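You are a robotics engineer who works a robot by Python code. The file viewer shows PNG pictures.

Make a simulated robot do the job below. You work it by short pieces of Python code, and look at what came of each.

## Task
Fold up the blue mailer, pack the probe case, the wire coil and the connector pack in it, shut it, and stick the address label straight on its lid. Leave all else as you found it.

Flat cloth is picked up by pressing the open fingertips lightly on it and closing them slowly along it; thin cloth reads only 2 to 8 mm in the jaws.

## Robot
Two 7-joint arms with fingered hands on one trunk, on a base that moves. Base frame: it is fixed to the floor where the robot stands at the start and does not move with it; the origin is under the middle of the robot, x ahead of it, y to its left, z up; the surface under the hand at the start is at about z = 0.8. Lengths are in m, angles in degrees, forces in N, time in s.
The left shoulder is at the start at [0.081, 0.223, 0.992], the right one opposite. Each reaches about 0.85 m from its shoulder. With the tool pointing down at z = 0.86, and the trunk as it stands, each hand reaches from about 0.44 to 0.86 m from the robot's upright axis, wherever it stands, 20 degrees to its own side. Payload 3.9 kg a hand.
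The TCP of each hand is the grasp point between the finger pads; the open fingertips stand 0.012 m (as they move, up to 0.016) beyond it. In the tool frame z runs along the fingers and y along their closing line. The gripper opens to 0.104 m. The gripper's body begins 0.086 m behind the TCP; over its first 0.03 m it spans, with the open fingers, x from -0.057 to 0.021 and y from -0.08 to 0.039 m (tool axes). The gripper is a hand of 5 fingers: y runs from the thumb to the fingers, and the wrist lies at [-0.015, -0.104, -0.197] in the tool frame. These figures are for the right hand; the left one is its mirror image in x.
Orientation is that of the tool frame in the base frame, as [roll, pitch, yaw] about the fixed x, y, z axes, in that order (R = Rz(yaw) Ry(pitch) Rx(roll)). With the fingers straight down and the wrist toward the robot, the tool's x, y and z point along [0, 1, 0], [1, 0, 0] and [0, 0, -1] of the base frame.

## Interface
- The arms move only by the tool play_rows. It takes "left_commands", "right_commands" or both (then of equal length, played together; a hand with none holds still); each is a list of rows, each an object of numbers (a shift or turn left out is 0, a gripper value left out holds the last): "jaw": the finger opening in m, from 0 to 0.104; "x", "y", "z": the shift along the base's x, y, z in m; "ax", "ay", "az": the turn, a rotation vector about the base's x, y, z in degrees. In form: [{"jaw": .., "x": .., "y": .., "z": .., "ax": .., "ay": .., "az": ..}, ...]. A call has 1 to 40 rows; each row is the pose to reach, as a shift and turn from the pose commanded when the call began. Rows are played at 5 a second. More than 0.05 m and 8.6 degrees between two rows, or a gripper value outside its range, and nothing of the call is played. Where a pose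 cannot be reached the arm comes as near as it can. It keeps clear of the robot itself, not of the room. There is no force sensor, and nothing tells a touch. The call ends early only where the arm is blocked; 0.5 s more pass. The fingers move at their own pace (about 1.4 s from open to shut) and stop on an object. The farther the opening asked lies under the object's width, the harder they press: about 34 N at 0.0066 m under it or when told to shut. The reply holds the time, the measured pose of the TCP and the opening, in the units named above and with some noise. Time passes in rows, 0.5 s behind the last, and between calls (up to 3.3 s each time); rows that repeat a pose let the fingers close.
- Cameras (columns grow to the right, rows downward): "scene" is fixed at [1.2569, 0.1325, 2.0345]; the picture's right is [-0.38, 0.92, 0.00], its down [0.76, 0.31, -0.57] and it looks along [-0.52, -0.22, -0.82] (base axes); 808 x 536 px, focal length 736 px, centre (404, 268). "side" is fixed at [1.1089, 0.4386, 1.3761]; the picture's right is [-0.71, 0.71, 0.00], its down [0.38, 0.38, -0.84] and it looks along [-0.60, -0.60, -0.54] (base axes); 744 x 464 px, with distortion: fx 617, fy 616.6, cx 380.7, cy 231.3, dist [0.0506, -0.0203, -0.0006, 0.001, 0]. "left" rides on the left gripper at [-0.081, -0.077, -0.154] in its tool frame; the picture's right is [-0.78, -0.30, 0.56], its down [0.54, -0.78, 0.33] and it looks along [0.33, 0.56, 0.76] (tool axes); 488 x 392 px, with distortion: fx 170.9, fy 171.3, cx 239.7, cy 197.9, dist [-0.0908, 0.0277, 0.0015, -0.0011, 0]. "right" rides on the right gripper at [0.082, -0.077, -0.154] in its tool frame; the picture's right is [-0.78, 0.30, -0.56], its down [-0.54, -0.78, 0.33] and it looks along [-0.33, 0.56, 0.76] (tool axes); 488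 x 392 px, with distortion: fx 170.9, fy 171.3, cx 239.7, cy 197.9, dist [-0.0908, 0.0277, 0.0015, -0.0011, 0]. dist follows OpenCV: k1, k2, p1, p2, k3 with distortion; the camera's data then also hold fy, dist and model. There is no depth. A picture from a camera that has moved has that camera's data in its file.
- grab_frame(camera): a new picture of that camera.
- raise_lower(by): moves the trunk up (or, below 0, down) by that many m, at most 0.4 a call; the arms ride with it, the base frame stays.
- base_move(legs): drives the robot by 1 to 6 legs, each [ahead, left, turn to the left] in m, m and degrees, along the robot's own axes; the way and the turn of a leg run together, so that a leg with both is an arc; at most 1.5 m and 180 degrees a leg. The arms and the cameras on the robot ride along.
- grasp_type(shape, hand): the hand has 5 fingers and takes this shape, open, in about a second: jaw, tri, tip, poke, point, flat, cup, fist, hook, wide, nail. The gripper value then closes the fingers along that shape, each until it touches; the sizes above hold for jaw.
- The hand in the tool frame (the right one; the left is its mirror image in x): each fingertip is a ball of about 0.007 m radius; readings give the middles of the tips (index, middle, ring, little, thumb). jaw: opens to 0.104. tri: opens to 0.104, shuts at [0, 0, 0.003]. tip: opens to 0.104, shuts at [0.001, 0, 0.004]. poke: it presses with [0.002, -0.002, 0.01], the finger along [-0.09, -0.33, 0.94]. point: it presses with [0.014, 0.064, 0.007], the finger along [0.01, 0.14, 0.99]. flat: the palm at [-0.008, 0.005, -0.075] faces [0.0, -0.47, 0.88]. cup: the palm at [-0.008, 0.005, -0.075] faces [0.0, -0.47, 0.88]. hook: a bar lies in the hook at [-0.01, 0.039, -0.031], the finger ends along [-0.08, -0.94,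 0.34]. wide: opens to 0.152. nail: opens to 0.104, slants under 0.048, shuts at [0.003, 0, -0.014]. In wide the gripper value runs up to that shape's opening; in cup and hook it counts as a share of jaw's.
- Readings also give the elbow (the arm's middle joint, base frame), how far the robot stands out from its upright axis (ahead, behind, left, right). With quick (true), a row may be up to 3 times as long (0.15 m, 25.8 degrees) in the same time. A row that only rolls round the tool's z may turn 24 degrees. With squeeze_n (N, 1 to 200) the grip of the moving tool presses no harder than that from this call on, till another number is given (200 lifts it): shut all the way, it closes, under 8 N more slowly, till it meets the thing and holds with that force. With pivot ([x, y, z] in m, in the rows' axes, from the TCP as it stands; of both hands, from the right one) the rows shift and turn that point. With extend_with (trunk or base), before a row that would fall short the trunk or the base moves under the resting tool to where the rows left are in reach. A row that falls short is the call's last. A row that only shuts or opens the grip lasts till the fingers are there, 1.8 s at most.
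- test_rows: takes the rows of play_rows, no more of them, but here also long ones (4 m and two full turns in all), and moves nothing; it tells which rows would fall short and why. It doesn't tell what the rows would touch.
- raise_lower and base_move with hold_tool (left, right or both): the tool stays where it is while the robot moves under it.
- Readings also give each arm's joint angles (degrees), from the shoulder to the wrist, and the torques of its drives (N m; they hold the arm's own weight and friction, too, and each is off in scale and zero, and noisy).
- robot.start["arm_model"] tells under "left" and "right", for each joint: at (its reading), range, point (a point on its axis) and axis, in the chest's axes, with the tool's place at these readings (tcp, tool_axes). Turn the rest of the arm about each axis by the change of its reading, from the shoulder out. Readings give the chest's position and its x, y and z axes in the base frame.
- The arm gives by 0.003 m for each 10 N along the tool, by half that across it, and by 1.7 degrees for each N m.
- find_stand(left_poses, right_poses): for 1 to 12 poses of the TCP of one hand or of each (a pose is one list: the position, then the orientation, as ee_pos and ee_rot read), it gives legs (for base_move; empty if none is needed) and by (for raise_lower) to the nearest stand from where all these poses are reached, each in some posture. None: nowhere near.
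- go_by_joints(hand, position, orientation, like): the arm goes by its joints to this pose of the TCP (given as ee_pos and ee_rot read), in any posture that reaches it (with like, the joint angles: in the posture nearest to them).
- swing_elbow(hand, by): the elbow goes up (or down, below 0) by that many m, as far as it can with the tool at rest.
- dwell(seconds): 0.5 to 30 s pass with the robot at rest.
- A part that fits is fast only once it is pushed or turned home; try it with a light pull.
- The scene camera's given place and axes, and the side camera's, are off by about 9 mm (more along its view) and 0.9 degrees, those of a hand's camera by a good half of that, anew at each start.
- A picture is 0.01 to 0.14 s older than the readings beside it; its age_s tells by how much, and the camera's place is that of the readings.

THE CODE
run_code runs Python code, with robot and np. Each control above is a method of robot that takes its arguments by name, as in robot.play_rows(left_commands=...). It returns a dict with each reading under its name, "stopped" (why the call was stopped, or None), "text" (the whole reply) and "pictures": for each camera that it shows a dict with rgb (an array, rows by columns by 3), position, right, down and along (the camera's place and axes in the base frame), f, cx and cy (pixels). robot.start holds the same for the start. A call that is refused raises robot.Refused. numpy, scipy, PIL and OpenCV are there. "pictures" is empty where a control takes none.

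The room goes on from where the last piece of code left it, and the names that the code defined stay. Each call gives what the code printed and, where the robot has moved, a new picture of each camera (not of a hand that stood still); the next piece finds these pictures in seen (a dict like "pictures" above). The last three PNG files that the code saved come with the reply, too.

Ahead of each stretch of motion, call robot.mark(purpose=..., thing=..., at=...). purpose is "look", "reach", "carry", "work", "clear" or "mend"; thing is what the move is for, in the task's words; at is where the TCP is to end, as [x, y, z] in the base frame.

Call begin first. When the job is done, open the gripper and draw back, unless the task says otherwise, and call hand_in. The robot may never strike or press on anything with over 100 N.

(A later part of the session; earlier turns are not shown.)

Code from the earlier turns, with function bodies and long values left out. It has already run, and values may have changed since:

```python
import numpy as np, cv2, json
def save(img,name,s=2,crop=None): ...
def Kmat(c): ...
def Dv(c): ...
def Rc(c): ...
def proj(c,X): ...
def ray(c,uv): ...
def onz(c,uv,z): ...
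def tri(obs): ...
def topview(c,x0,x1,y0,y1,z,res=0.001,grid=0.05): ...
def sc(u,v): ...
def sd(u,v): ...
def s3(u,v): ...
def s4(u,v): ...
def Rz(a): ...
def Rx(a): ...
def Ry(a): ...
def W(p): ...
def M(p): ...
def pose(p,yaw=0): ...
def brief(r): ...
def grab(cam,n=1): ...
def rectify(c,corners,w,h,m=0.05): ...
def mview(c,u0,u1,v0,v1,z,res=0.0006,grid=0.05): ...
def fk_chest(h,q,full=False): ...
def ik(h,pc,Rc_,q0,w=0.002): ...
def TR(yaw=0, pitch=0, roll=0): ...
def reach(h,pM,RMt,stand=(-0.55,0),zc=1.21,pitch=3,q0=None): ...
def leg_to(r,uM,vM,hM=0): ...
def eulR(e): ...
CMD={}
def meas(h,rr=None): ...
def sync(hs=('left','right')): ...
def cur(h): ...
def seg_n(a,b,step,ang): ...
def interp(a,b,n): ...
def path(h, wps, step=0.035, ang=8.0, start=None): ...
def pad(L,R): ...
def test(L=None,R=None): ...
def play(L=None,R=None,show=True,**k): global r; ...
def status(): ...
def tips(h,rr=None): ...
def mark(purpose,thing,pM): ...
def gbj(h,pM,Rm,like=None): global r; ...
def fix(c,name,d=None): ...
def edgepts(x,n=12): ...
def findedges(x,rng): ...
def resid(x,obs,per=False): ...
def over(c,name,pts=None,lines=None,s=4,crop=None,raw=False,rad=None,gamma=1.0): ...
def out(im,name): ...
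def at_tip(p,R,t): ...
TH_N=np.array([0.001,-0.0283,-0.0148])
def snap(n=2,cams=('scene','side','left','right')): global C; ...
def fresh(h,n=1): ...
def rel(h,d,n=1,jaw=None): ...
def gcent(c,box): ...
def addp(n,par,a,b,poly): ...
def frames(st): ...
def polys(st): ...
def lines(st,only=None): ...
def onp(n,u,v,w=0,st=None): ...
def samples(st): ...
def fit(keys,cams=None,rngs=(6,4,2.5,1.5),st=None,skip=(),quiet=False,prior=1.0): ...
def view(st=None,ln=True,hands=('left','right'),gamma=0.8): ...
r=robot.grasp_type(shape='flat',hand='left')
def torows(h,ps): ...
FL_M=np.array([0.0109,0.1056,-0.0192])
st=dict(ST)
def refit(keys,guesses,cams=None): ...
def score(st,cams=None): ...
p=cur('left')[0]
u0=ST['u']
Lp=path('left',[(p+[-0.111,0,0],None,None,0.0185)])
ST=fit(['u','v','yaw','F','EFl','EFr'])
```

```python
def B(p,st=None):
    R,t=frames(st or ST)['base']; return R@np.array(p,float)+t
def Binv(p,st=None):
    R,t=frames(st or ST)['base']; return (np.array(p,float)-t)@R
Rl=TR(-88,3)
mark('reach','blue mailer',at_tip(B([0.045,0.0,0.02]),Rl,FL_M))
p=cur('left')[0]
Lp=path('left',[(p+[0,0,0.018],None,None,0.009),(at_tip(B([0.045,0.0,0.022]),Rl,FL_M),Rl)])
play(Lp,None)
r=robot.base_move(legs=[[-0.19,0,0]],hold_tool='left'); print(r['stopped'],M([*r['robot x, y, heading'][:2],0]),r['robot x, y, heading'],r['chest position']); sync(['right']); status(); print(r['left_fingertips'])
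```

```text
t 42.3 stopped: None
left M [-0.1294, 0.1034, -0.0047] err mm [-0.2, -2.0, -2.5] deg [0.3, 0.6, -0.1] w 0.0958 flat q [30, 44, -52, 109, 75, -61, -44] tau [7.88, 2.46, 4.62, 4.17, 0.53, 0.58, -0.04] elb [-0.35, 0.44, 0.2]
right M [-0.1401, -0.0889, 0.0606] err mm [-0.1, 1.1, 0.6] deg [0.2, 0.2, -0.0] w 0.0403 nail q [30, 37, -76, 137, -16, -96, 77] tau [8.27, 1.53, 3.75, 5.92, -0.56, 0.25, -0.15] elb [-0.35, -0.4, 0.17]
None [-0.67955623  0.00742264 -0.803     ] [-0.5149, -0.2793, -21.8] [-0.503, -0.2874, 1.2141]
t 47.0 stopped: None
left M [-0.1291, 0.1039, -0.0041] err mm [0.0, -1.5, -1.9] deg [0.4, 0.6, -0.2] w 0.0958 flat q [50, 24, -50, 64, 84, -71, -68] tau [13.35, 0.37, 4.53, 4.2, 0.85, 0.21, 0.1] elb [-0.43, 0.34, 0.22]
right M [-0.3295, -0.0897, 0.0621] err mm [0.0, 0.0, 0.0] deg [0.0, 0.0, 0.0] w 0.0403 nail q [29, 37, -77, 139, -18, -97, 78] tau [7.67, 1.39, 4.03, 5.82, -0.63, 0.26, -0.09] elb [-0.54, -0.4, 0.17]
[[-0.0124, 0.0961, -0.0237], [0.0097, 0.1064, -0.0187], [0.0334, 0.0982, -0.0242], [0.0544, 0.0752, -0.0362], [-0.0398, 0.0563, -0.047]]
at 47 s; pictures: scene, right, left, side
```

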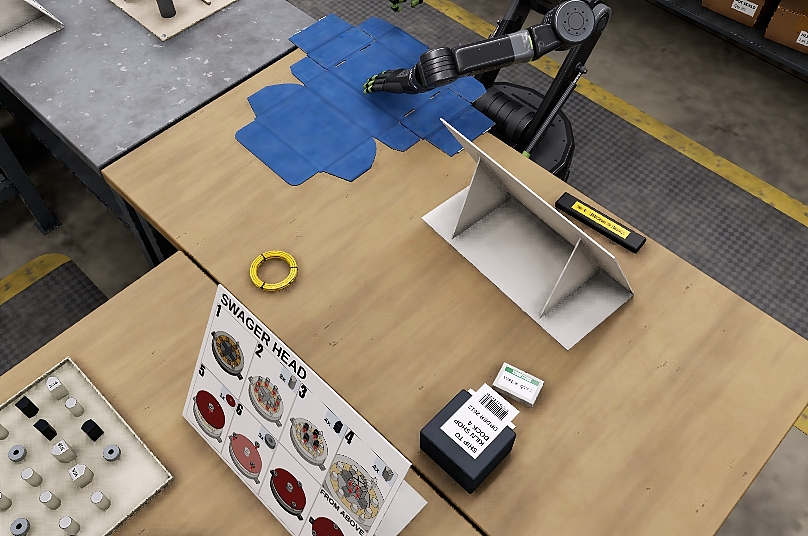

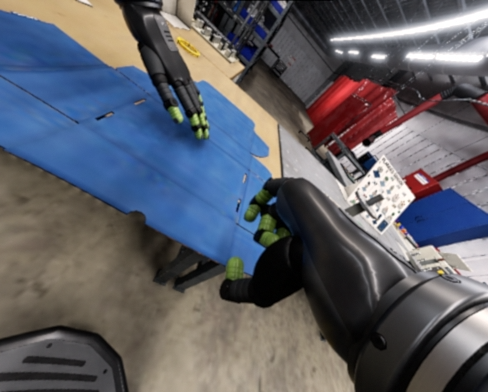

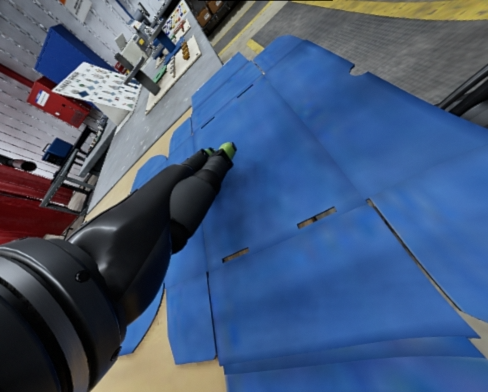

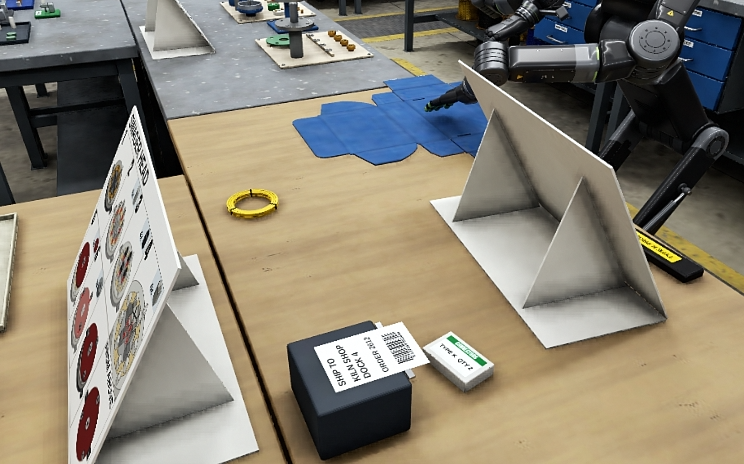

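```python
snap(2); st=dict(ST); st.update(F=0,EFl=0,EFr=0); ST=fit(['u','v','yaw'],st=st)
def fw(th,rho=0.064,off=0.009,v=-0.055):
    t=np.radians(th); return B([-0.0815-rho*np.cos(t)-off*np.sin(t),v,rho*np.sin(t)-off*np.cos(t)])
def fwp(th,**k):
    f=np.clip(th/100,0,1); R=TR(22*(1-f)+5*f,35-23*f); return (at_tip(fw(th,**k),R,TH_N),R,0.04)
R35=TR(22,35)
Rp=path('right',[(at_tip(B([-0.185,-0.06,0.02]),R35,TH_N),R35,0.04),(at_tip(B([-0.178,-0.055,-0.017]),R35,TH_N),R35,0.04,0.02),(at_tip(B([-0.146,-0.055,-0.017]),R35,TH_N),R35,0.04,0.016)])
Rarc=path('right',[fwp(t) for t in range(0,111,10)],start=Rp[-1])
test(None,Rp+Rarc)
```

```text
{'u': -0.1651, 'v': 0.0061, 'yaw': -1.23} [('scene', 222, 0.22), ('side', 173, 0.22), ('left', 139, 0.34), ('right', 127, 0.35)]
every row is in reach
right fingertips at the last pose, as now bent (base frame): [[-0.067, -0.509, 0.879], [-0.106, -0.509, 0.905], [-0.115, -0.523, 0.912], [-0.12, -0.534, 0.919], [-0.119, -0.494, 0.869]]
at 47 s; pictures: scene, side
```

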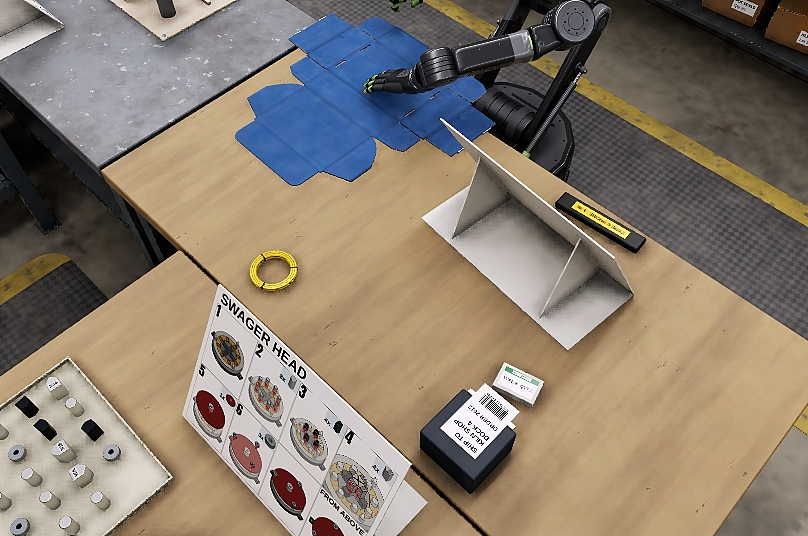

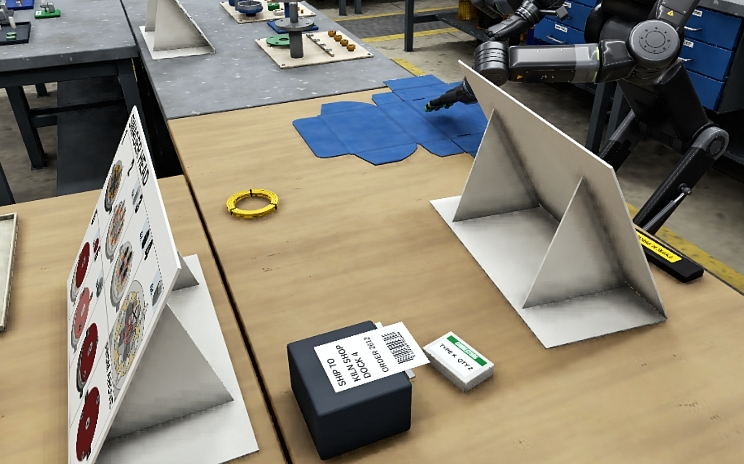

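```python
mark('work','blue mailer',fwp(110)[0])
Lp=path('left',[(at_tip(B([0.047,0.0,0.010]),Rl,FL_M),Rl,None,-2),(at_tip(B([0.047,0.0,0.0]),Rl,FL_M),Rl,None,0.004)])
Rarc=path('right',[fwp(t) for t in range(0,61,10)],start=Rp[-1])
play(Lp,Rp+Rarc)
snap(2); ST=refit(['u','v','yaw','F','EFl','EFr'],[dict(F=60)]); view()
```

```text
t 50.5 stopped: None
left M [-0.1298, 0.1068, -0.0187] err mm [2.9, -2.3, 5.5] deg [-2.2, 0.2, 0.8] w 0.0001 flat q [48, 23, -48, 62, 86, -69, -71] tau [5.99, 1.55, -1.18, 1.4, -1.71, -1.65, -0.43] elb [-0.43, 0.34, 0.21]
right M [-0.2579, -0.0422, 0.0498] err mm [-1.5, -1.4, 1.9] deg [0.8, 0.3, -0.1] w 0.0406 nail q [37, 35, -79, 126, -15, -77, 76] tau [14.25, -1.19, 7.88, 5.41, -2.01, 0.54, 0.01] elb [-0.5, -0.39, 0.18]
{'u': -0.1582, 'v': 0.0048, 'yaw': -0.23, 'F': (70.9, 18), 'EFl': (-6.1, 12), 'EFr': (-3.9, 14)} [('scene', 155, 0.3), ('side', 147, 0.25), ('left', 70, 0.2), ('right', 136, 0.68)]
at 51 s; pictures: scene, right, left, side, a.png, b.png, c.png
```

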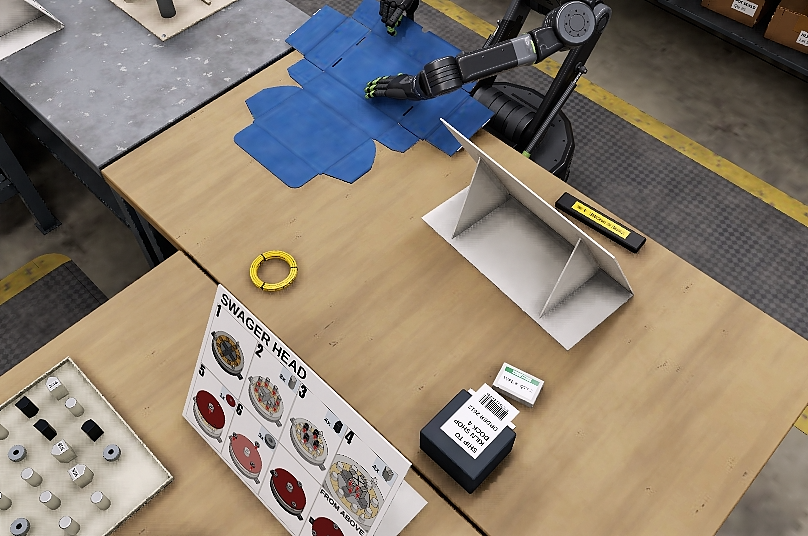

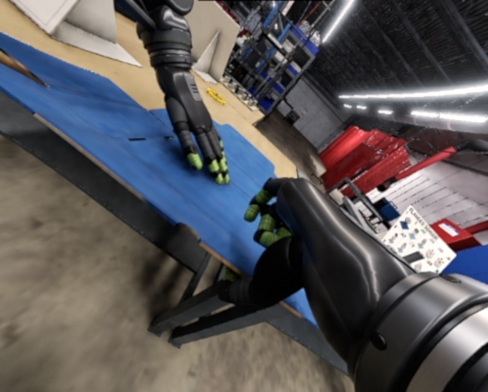

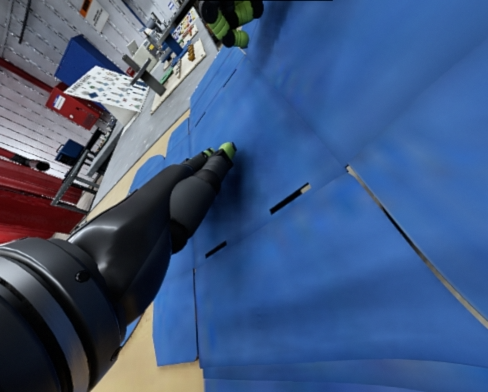

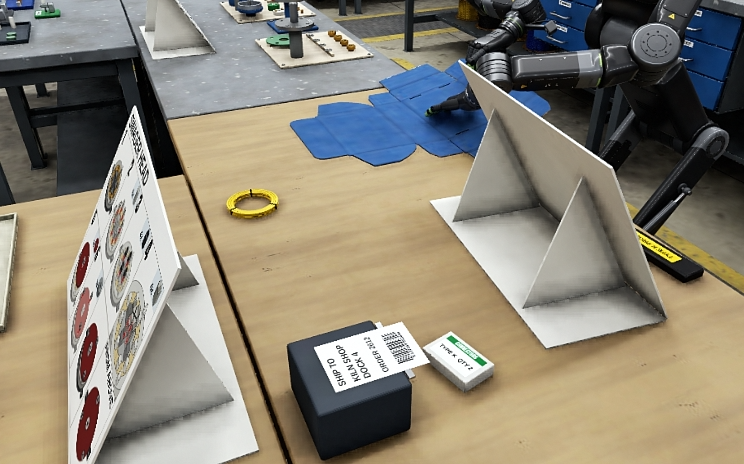

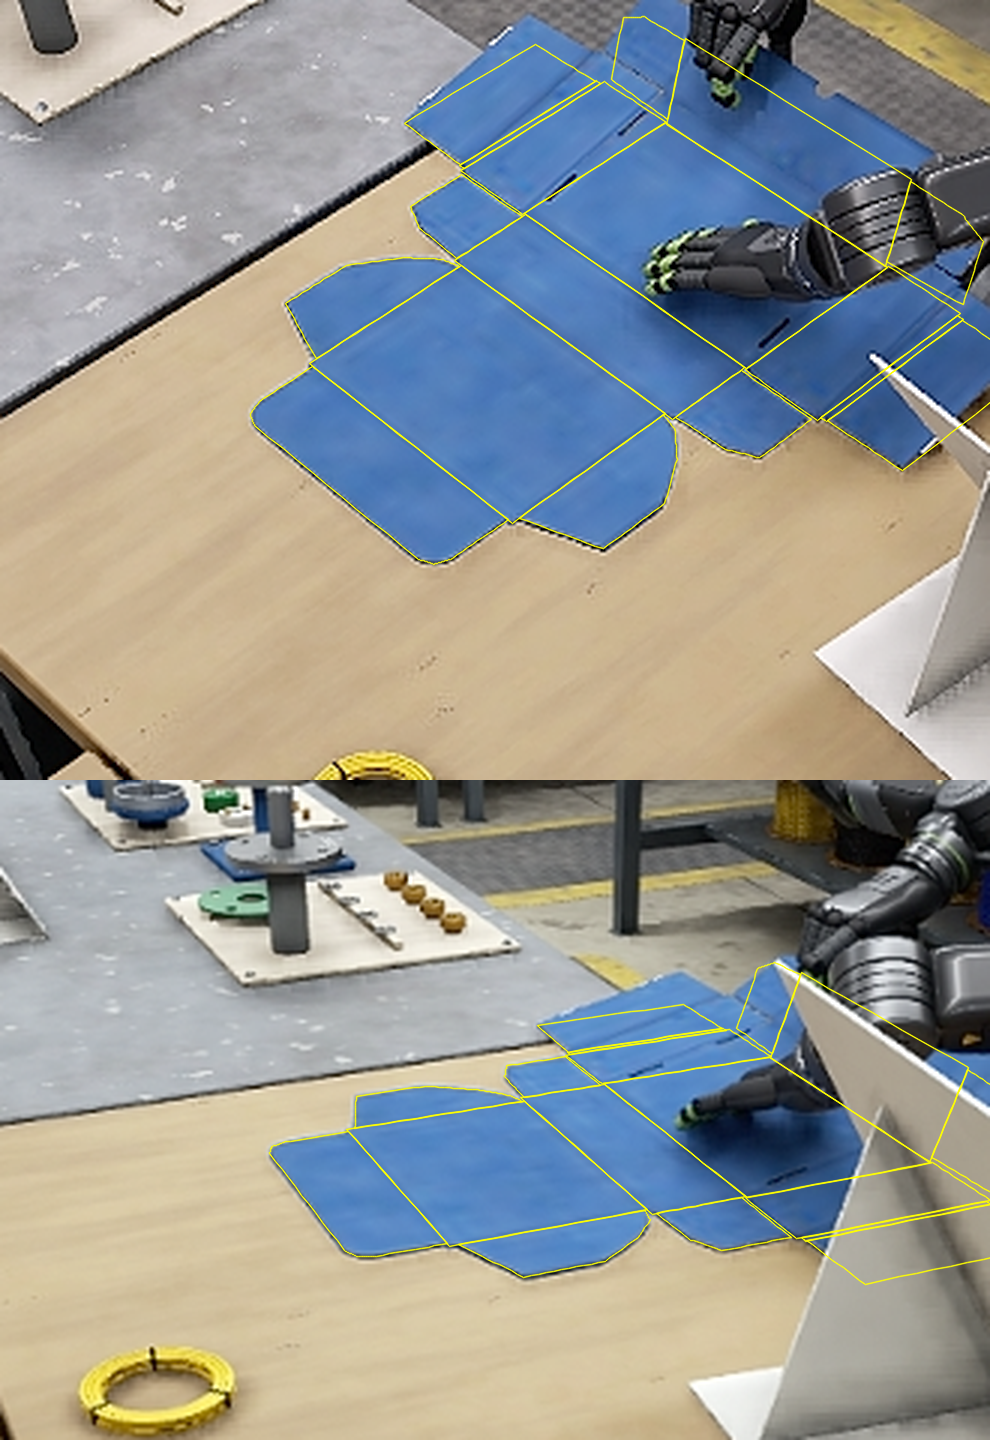

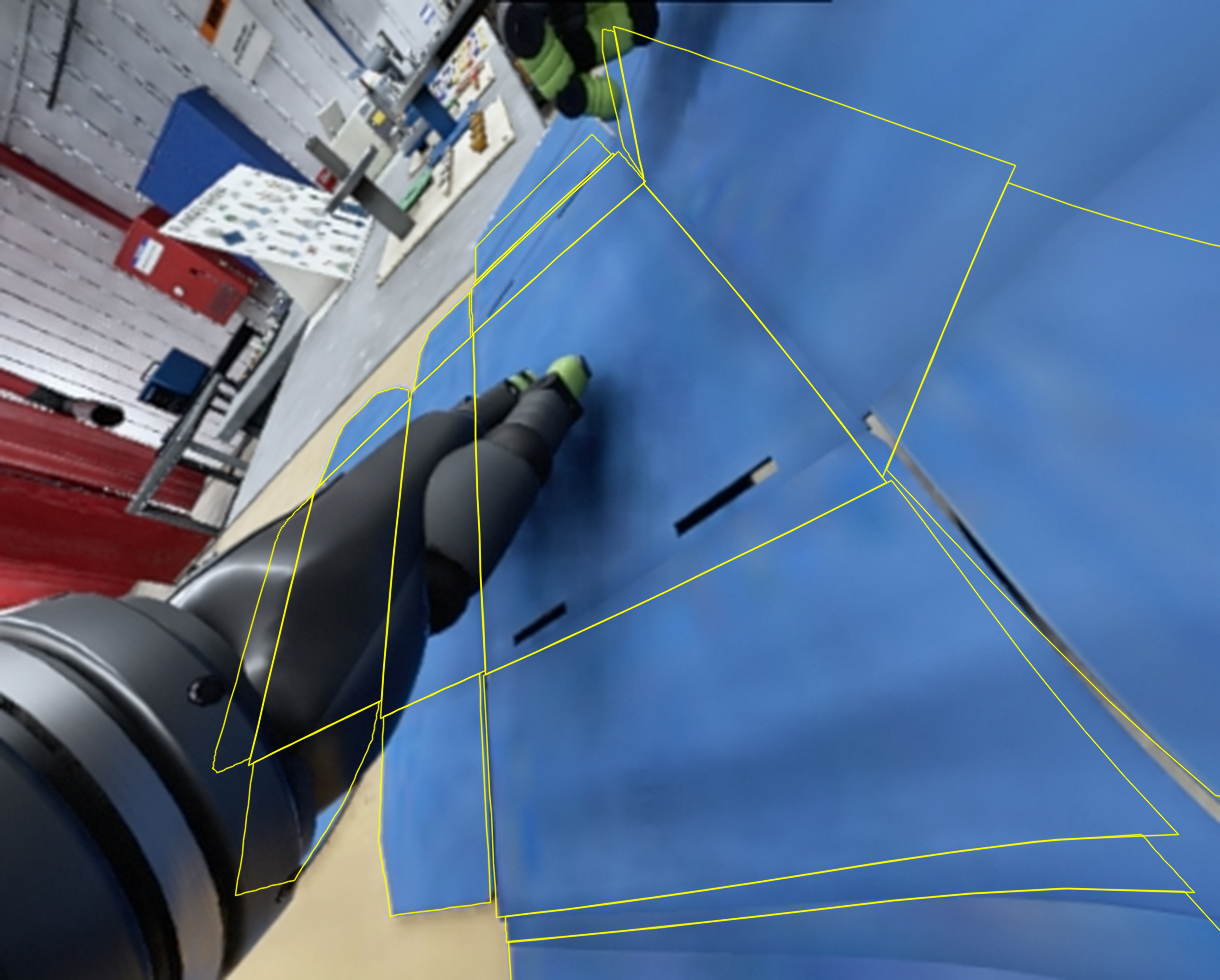

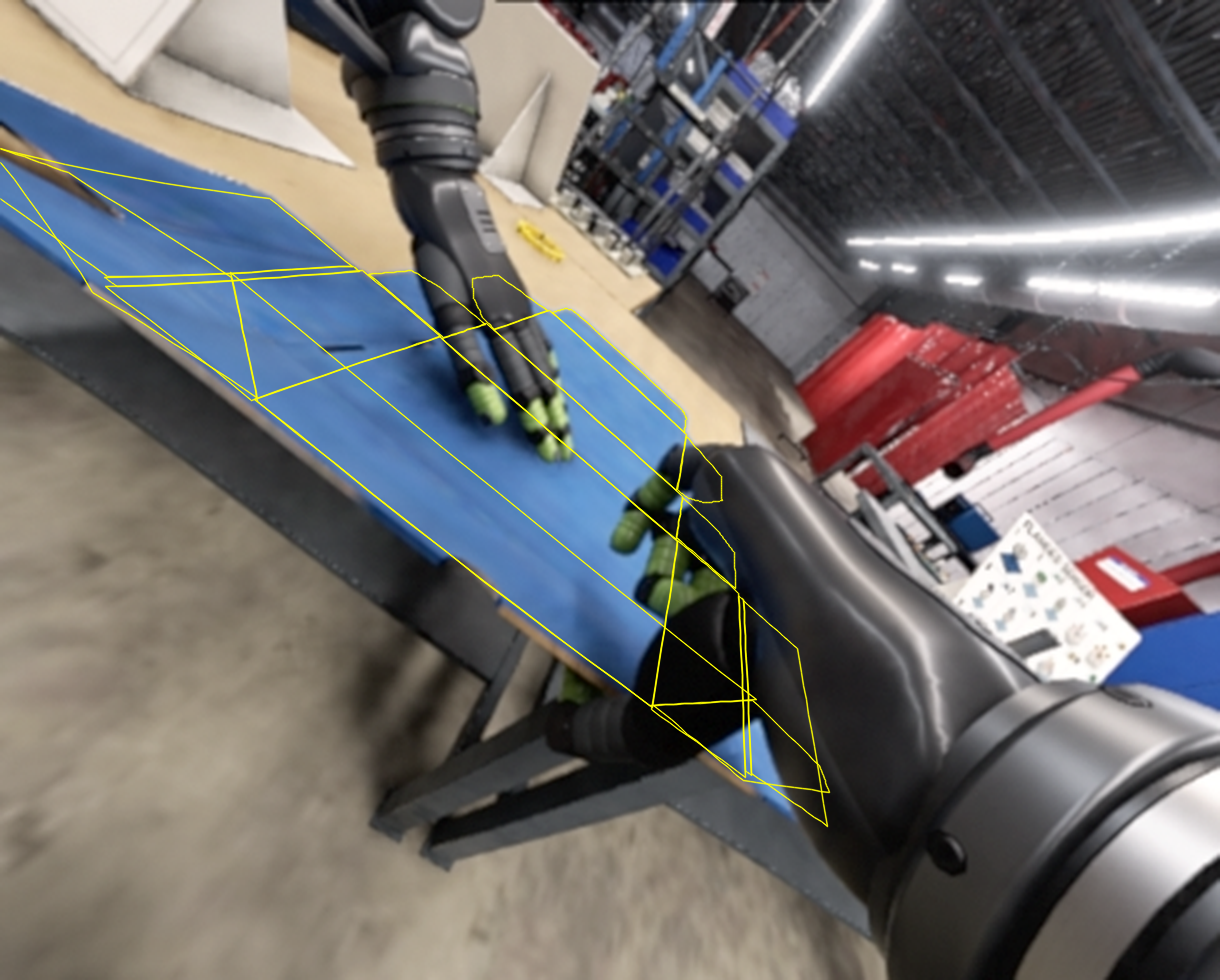

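```python
def tilted(a,**k):
    st=dict(ST); st.update(k); 
    st['ry']=a; st['B']=a; st['z']=0.0005+0.0815*np.sin(np.radians(a)); return st
best=max(((score(tilted(a,F=f,EFl=0,EFr=0),('scene','side','right','left')),a,f) for a in range(4,20,2) for f in range(10,60,5))); print(best)
ST=fit(['u','v','z','yaw','ry','rx','B','F'],st=tilted(best[1],F=best[2],EFl=0,EFr=0)); view()
print(np.round(tips('right'),4),np.round(tips('left'),4),r['left_fingertips'])
```

```text
(np.float64(147199.0), 10, 10)
{'u': -0.1561, 'v': 0.0048, 'z': 0.0179, 'yaw': -0.21, 'ry': 12.16, 'rx': -0.01, 'B': (12.0, 2), 'F': (17.5, 40)} [('scene', 201, 0.21), ('side', 181, 0.22), ('left', 72, 0.29), ('right', 112, 0.22)]
[[-0.2386 -0.0362  0.0731]
 [-0.2763 -0.0559  0.0925]
 [-0.2785 -0.0726  0.0986]
 [-0.2802 -0.0839  0.1034]
 [-0.2899 -0.0467  0.0543]] [[-0.1345  0.0108  0.0162]
 [-0.1105  0.0031  0.0117]
 [-0.0916  0.013   0.0141]
 [-0.0717  0.038   0.0239]
 [-0.1667  0.0532  0.0334]] [[-0.0096, 0.0985, -0.026], [0.0141, 0.1069, -0.0209], [0.0334, 0.0982, -0.0242], [0.0544, 0.0752, -0.0362], [-0.0398, 0.0563, -0.047]]
at 51 s; pictures: a.png, b.png, c.png
```

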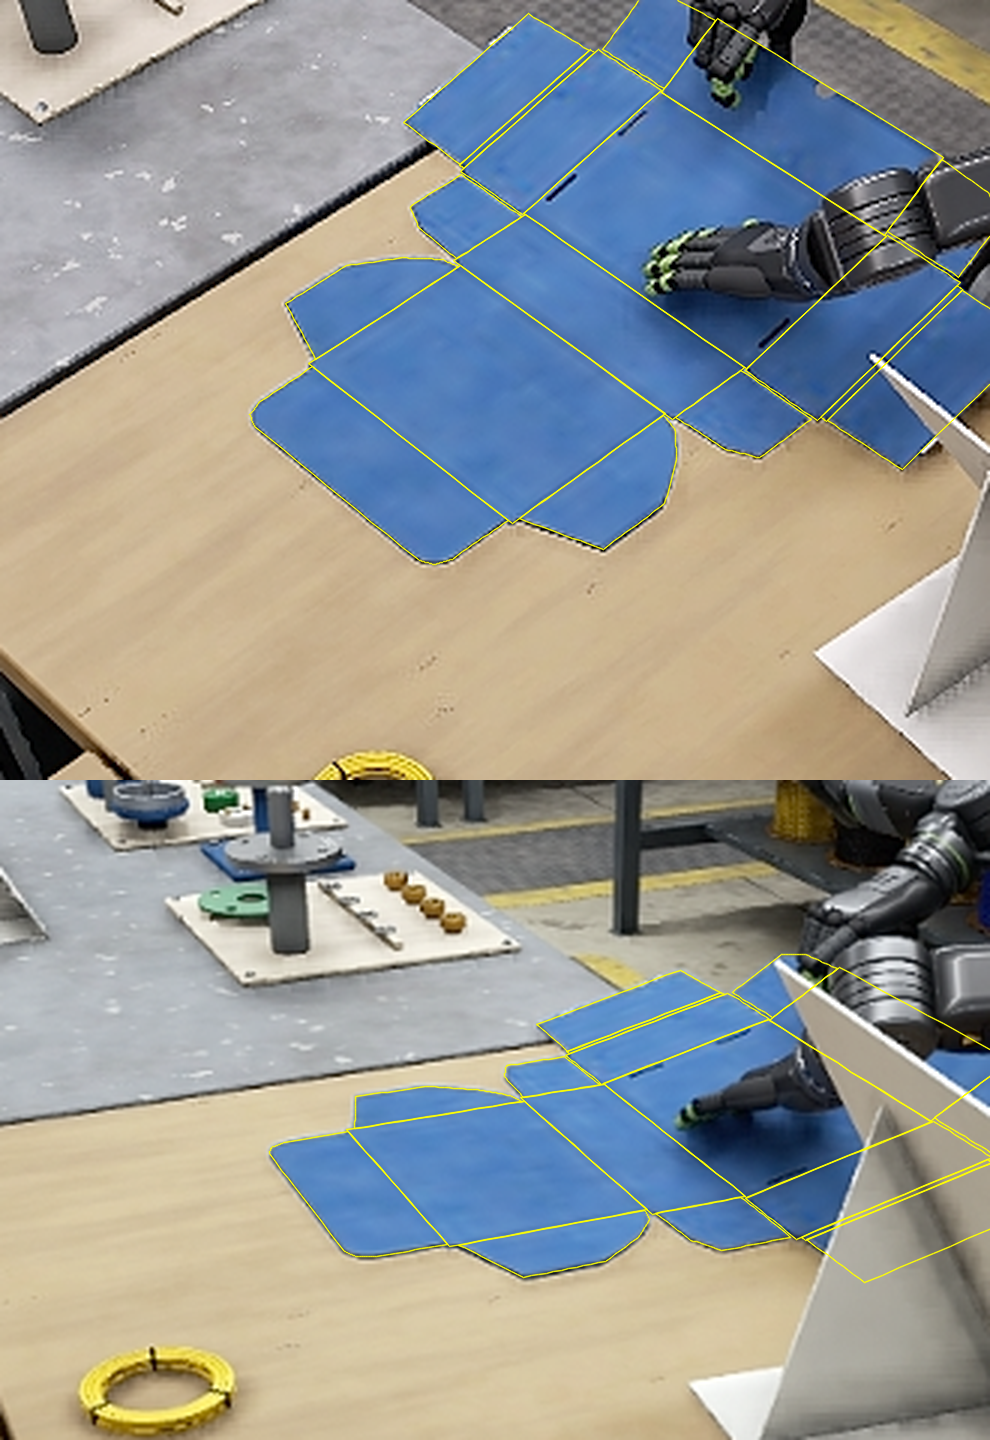

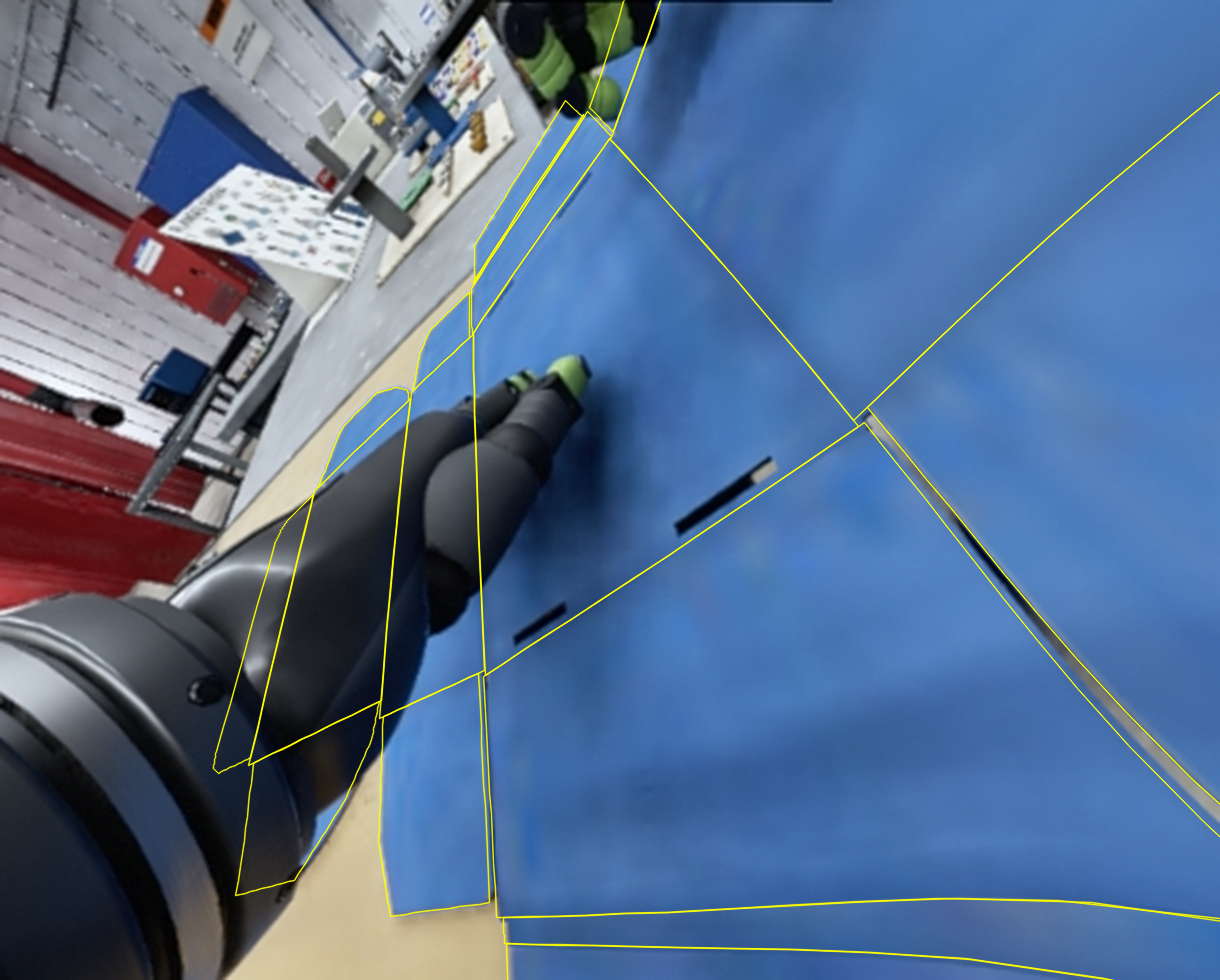

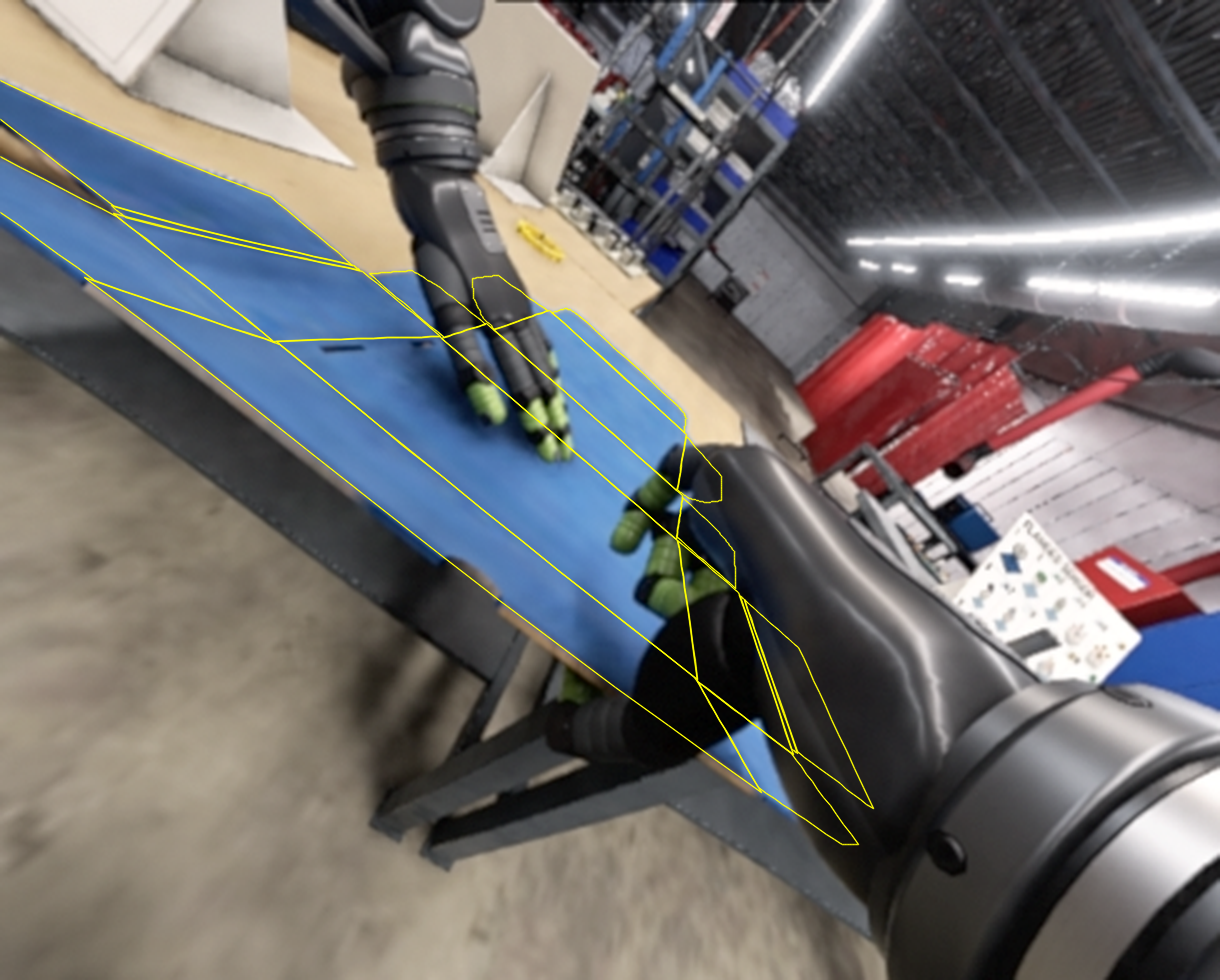

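```python
ST.update(ry=0,rx=0,B=0,z=0.0005,u=-0.160)
mark('mend','blue mailer',B([-0.005,0.04,0.05]))
Rp=path('right',[fwp(t,v=-0.055-0.02*(60-t)/70,rho=0.066) for t in (45,30,15,0,-10)])
Lp=path('left',[(None,None,None,-4),(cur('left')[0]+[0,0,0.03],None,None,-2),(B([-0.005,0.045,0.05]),TR(-85,0))])
play(Lp,Rp)
r=robot.grasp_type(shape='jaw',hand='left'); CMD['left'][2]=0.104; status(); print(r['left_fingertips'])
snap(2); ST=refit(['u','v','yaw','F','B'],[dict(F=f) for f in(0,5,10)]); view()
```

```text
t 53.6 stopped: None
left M [-0.1652, 0.051, 0.0508] err mm [-0.3, 1.2, 0.3] deg [0.5, 0.3, 0.2] w 0.0962 flat q [51, 24, -53, 83, 75, -72, -44] tau [12.67, 0.58, 5.29, 3.84, 0.71, 0.49, -0.08] elb [-0.42, 0.35, 0.22]
right M [-0.2721, -0.0595, -0.0133] err mm [3.3, -0.7, 2.4] deg [0.6, 0.4, -0.2] w 0.0402 nail q [25, 43, -82, 115, -49, -52, 94] tau [7.12, 1.45, 4.09, 5.74, -0.48, -0.06, -0.17] elb [-0.56, -0.43, 0.18]
t 54.5 stopped: None
left M [-0.1652, 0.051, 0.0507] err mm [-0.3, 1.2, 0.2] deg [0.5, 0.3, 0.2] w 0.0972 jaw q [51, 24, -53, 83, 75, -72, -44] tau [12.31, 0.12, 5.41, 3.69, 0.53, 0.4, -0.02] elb [-0.42, 0.35, 0.22]
right M [-0.2724, -0.0599, -0.0137] err mm [3.1, -1.1, 2.0] deg [0.6, 0.4, -0.2] w 0.0402 nail q [25, 43, -82, 115, -50, -52, 94] tau [7.93, 2.4, 3.97, 6.56, -0.6, -0.05, -0.15] elb [-0.56, -0.43, 0.18]
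[[-0.0052, 0.0601, 0.0021], [0.0117, 0.0624, 0.0045], [0.0278, 0.0625, -0.0009], [0.0446, 0.0599, -0.0205], [-0.0094, -0.0527, 0.0042]]
{'u': -0.1646, 'v': 0.0053, 'yaw': 2.55, 'F': (3.3, 42), 'B': (-0.0, 2)} [('scene', 224, 0.21), ('side', 166, 0.23), ('left', 69, 0.66), ('right', 133, 0.63)]
at 55 s; pictures: scene, right, left, side, a.png, b.png, c.png
```

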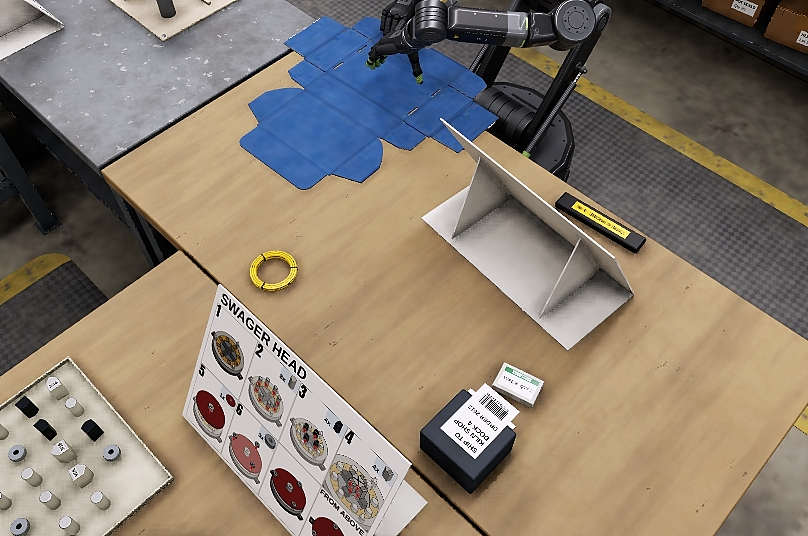

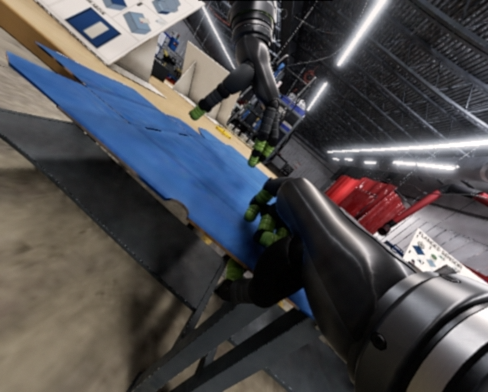

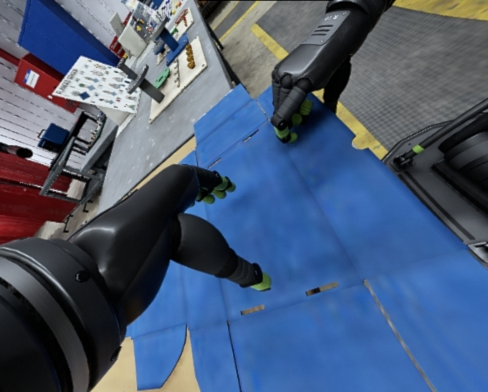

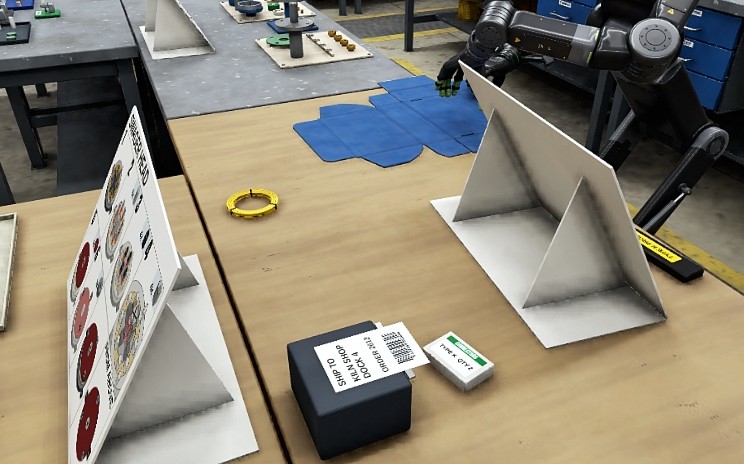

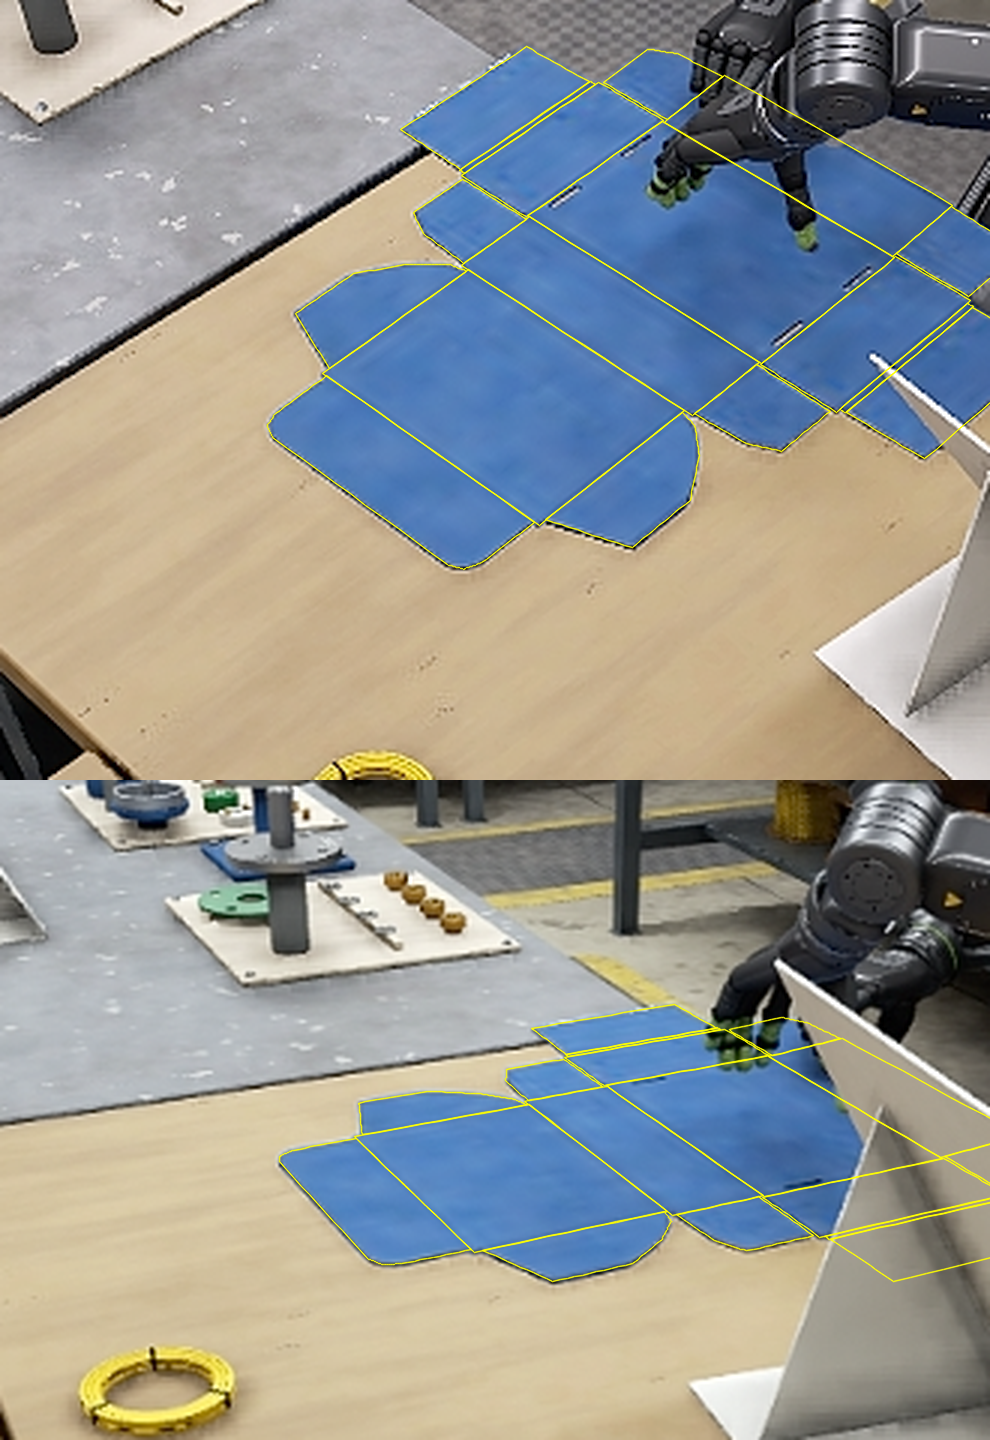

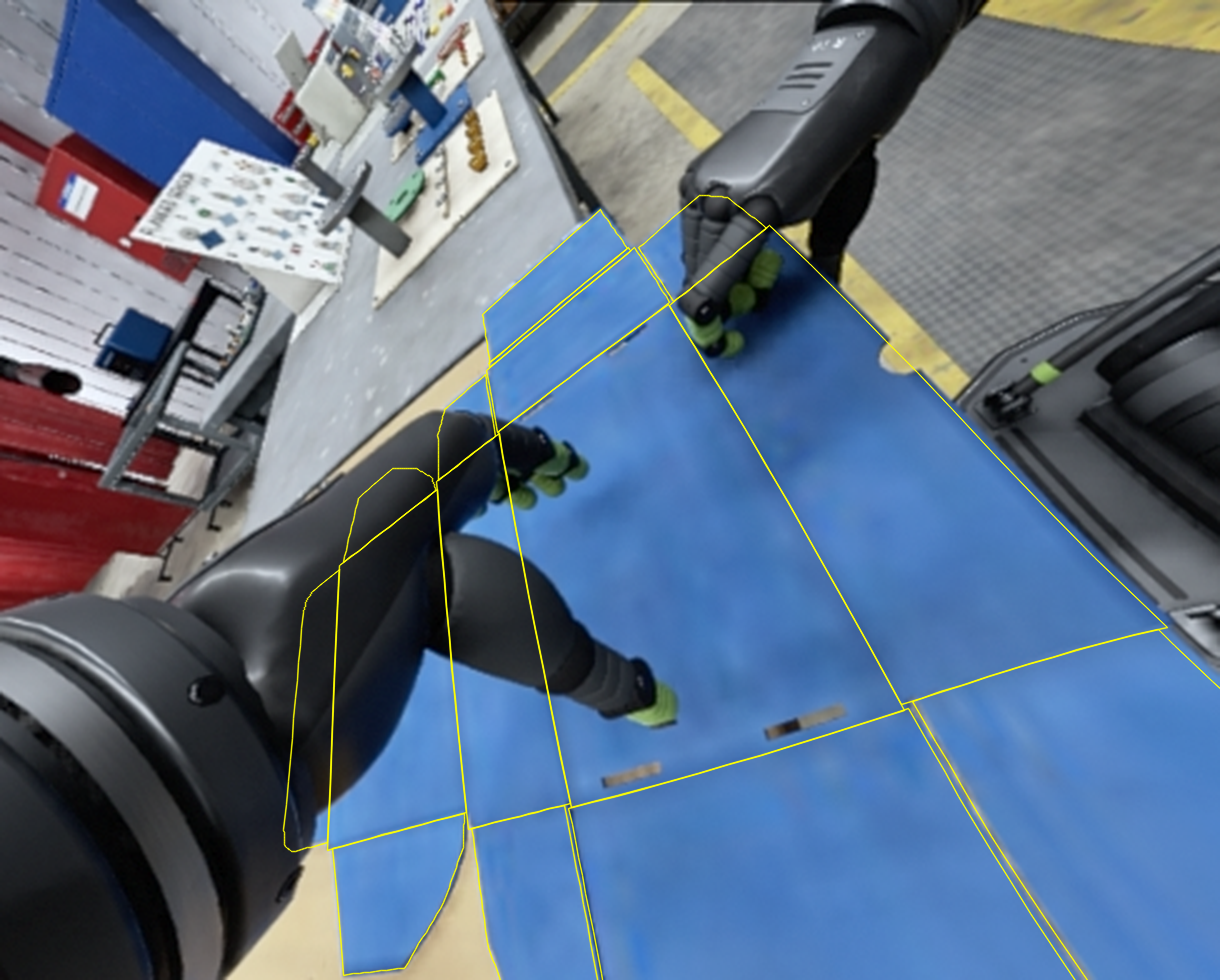

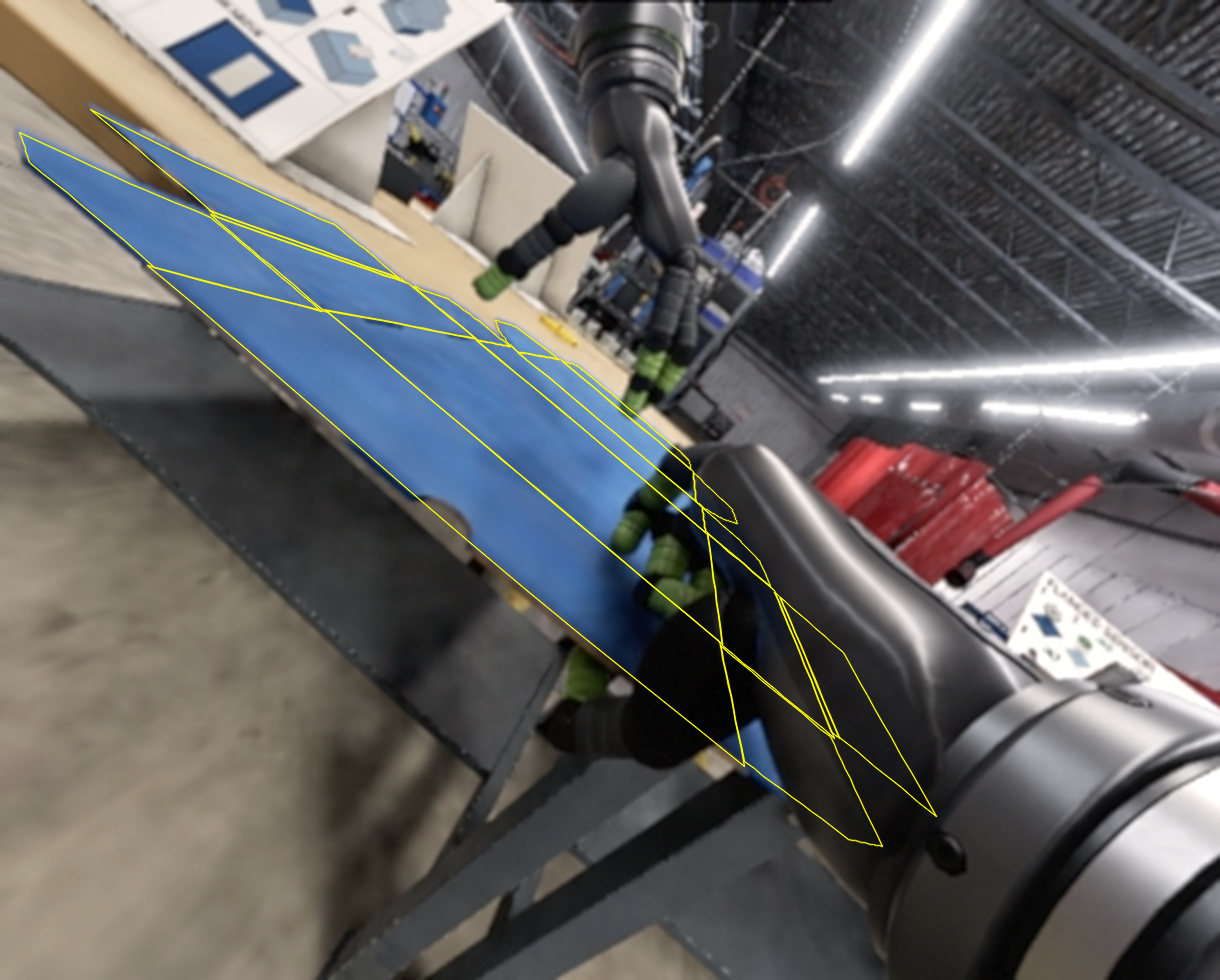

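```python
sync(['right','left'])
Rl=TR(-87+ST['yaw'],0)
mark('reach','blue mailer',B([-0.002,0.04,0.004]))
Lp=path('left',[(B([-0.002,0.04,0.022]),Rl,0.08,-2),(B([-0.002,0.04,0.012]),Rl,0.08,-1),(B([-0.002,0.04,0.003]),Rl,0.08,-2)])
Rp=path('right',[fwp(-6,v=-0.072,rho=0.066)+(-5,)])
play(Lp,Rp,show=False)
mark('work','blue mailer',fwp(120,v=-0.072)[0])
play(None,path('right',[fwp(t,v=-0.072,rho=0.066-0.003*t/60) for t in range(0,61,10)]))
snap(2); ST=refit(['u','v','yaw','F'],[dict(F=f) for f in(30,40,50,60)]); view(); print(r['left_fingertips'],r['right_fingertips'])
```

```text
t 59.1 stopped: None
left M [-0.167, 0.0432, 0.0112] err mm [1.4, -1.9, 7.7] deg [-0.9, 0.0, 0.3] w 0.0809 jaw q [48, 22, -53, 78, 74, -67, -48] tau [3.76, 4.85, -1.67, -2.78, -2.86, -1.05, -0.39] elb [-0.43, 0.34, 0.2]
right M [-0.2526, -0.0656, 0.0461] err mm [-1.8, 1.0, -0.9] deg [0.2, -0.5, 0.1] w 0.0411 nail q [36, 39, -78, 126, -16, -74, 76] tau [12.74, -0.77, 7.53, 6.25, -1.6, 0.65, -0.08] elb [-0.51, -0.41, 0.19]
{'u': -0.1618, 'v': 0.0065, 'yaw': 2.74, 'F': (56.8, 36)} [('scene', 204, 0.21), ('side', 188, 0.18), ('left', 47, 0.33), ('right', 69, 1.23)]
[[-0.0059, 0.0473, 0.0041], [0.0121, 0.0462, 0.004], [0.0266, 0.0475, -0.0001], [0.0427, 0.0488, -0.0143], [0.0004, -0.0491, 0.0033]] [[0.0023, 0.0271, -0.0145], [-0.0091, -0.004, -0.0474], [-0.0249, -0.0069, -0.0553], [-0.0356, -0.0088, -0.0614], [0.0021, -0.0282, -0.015]]
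at 59 s; pictures: scene, right, left, side, a.png, b.png, c.png
```

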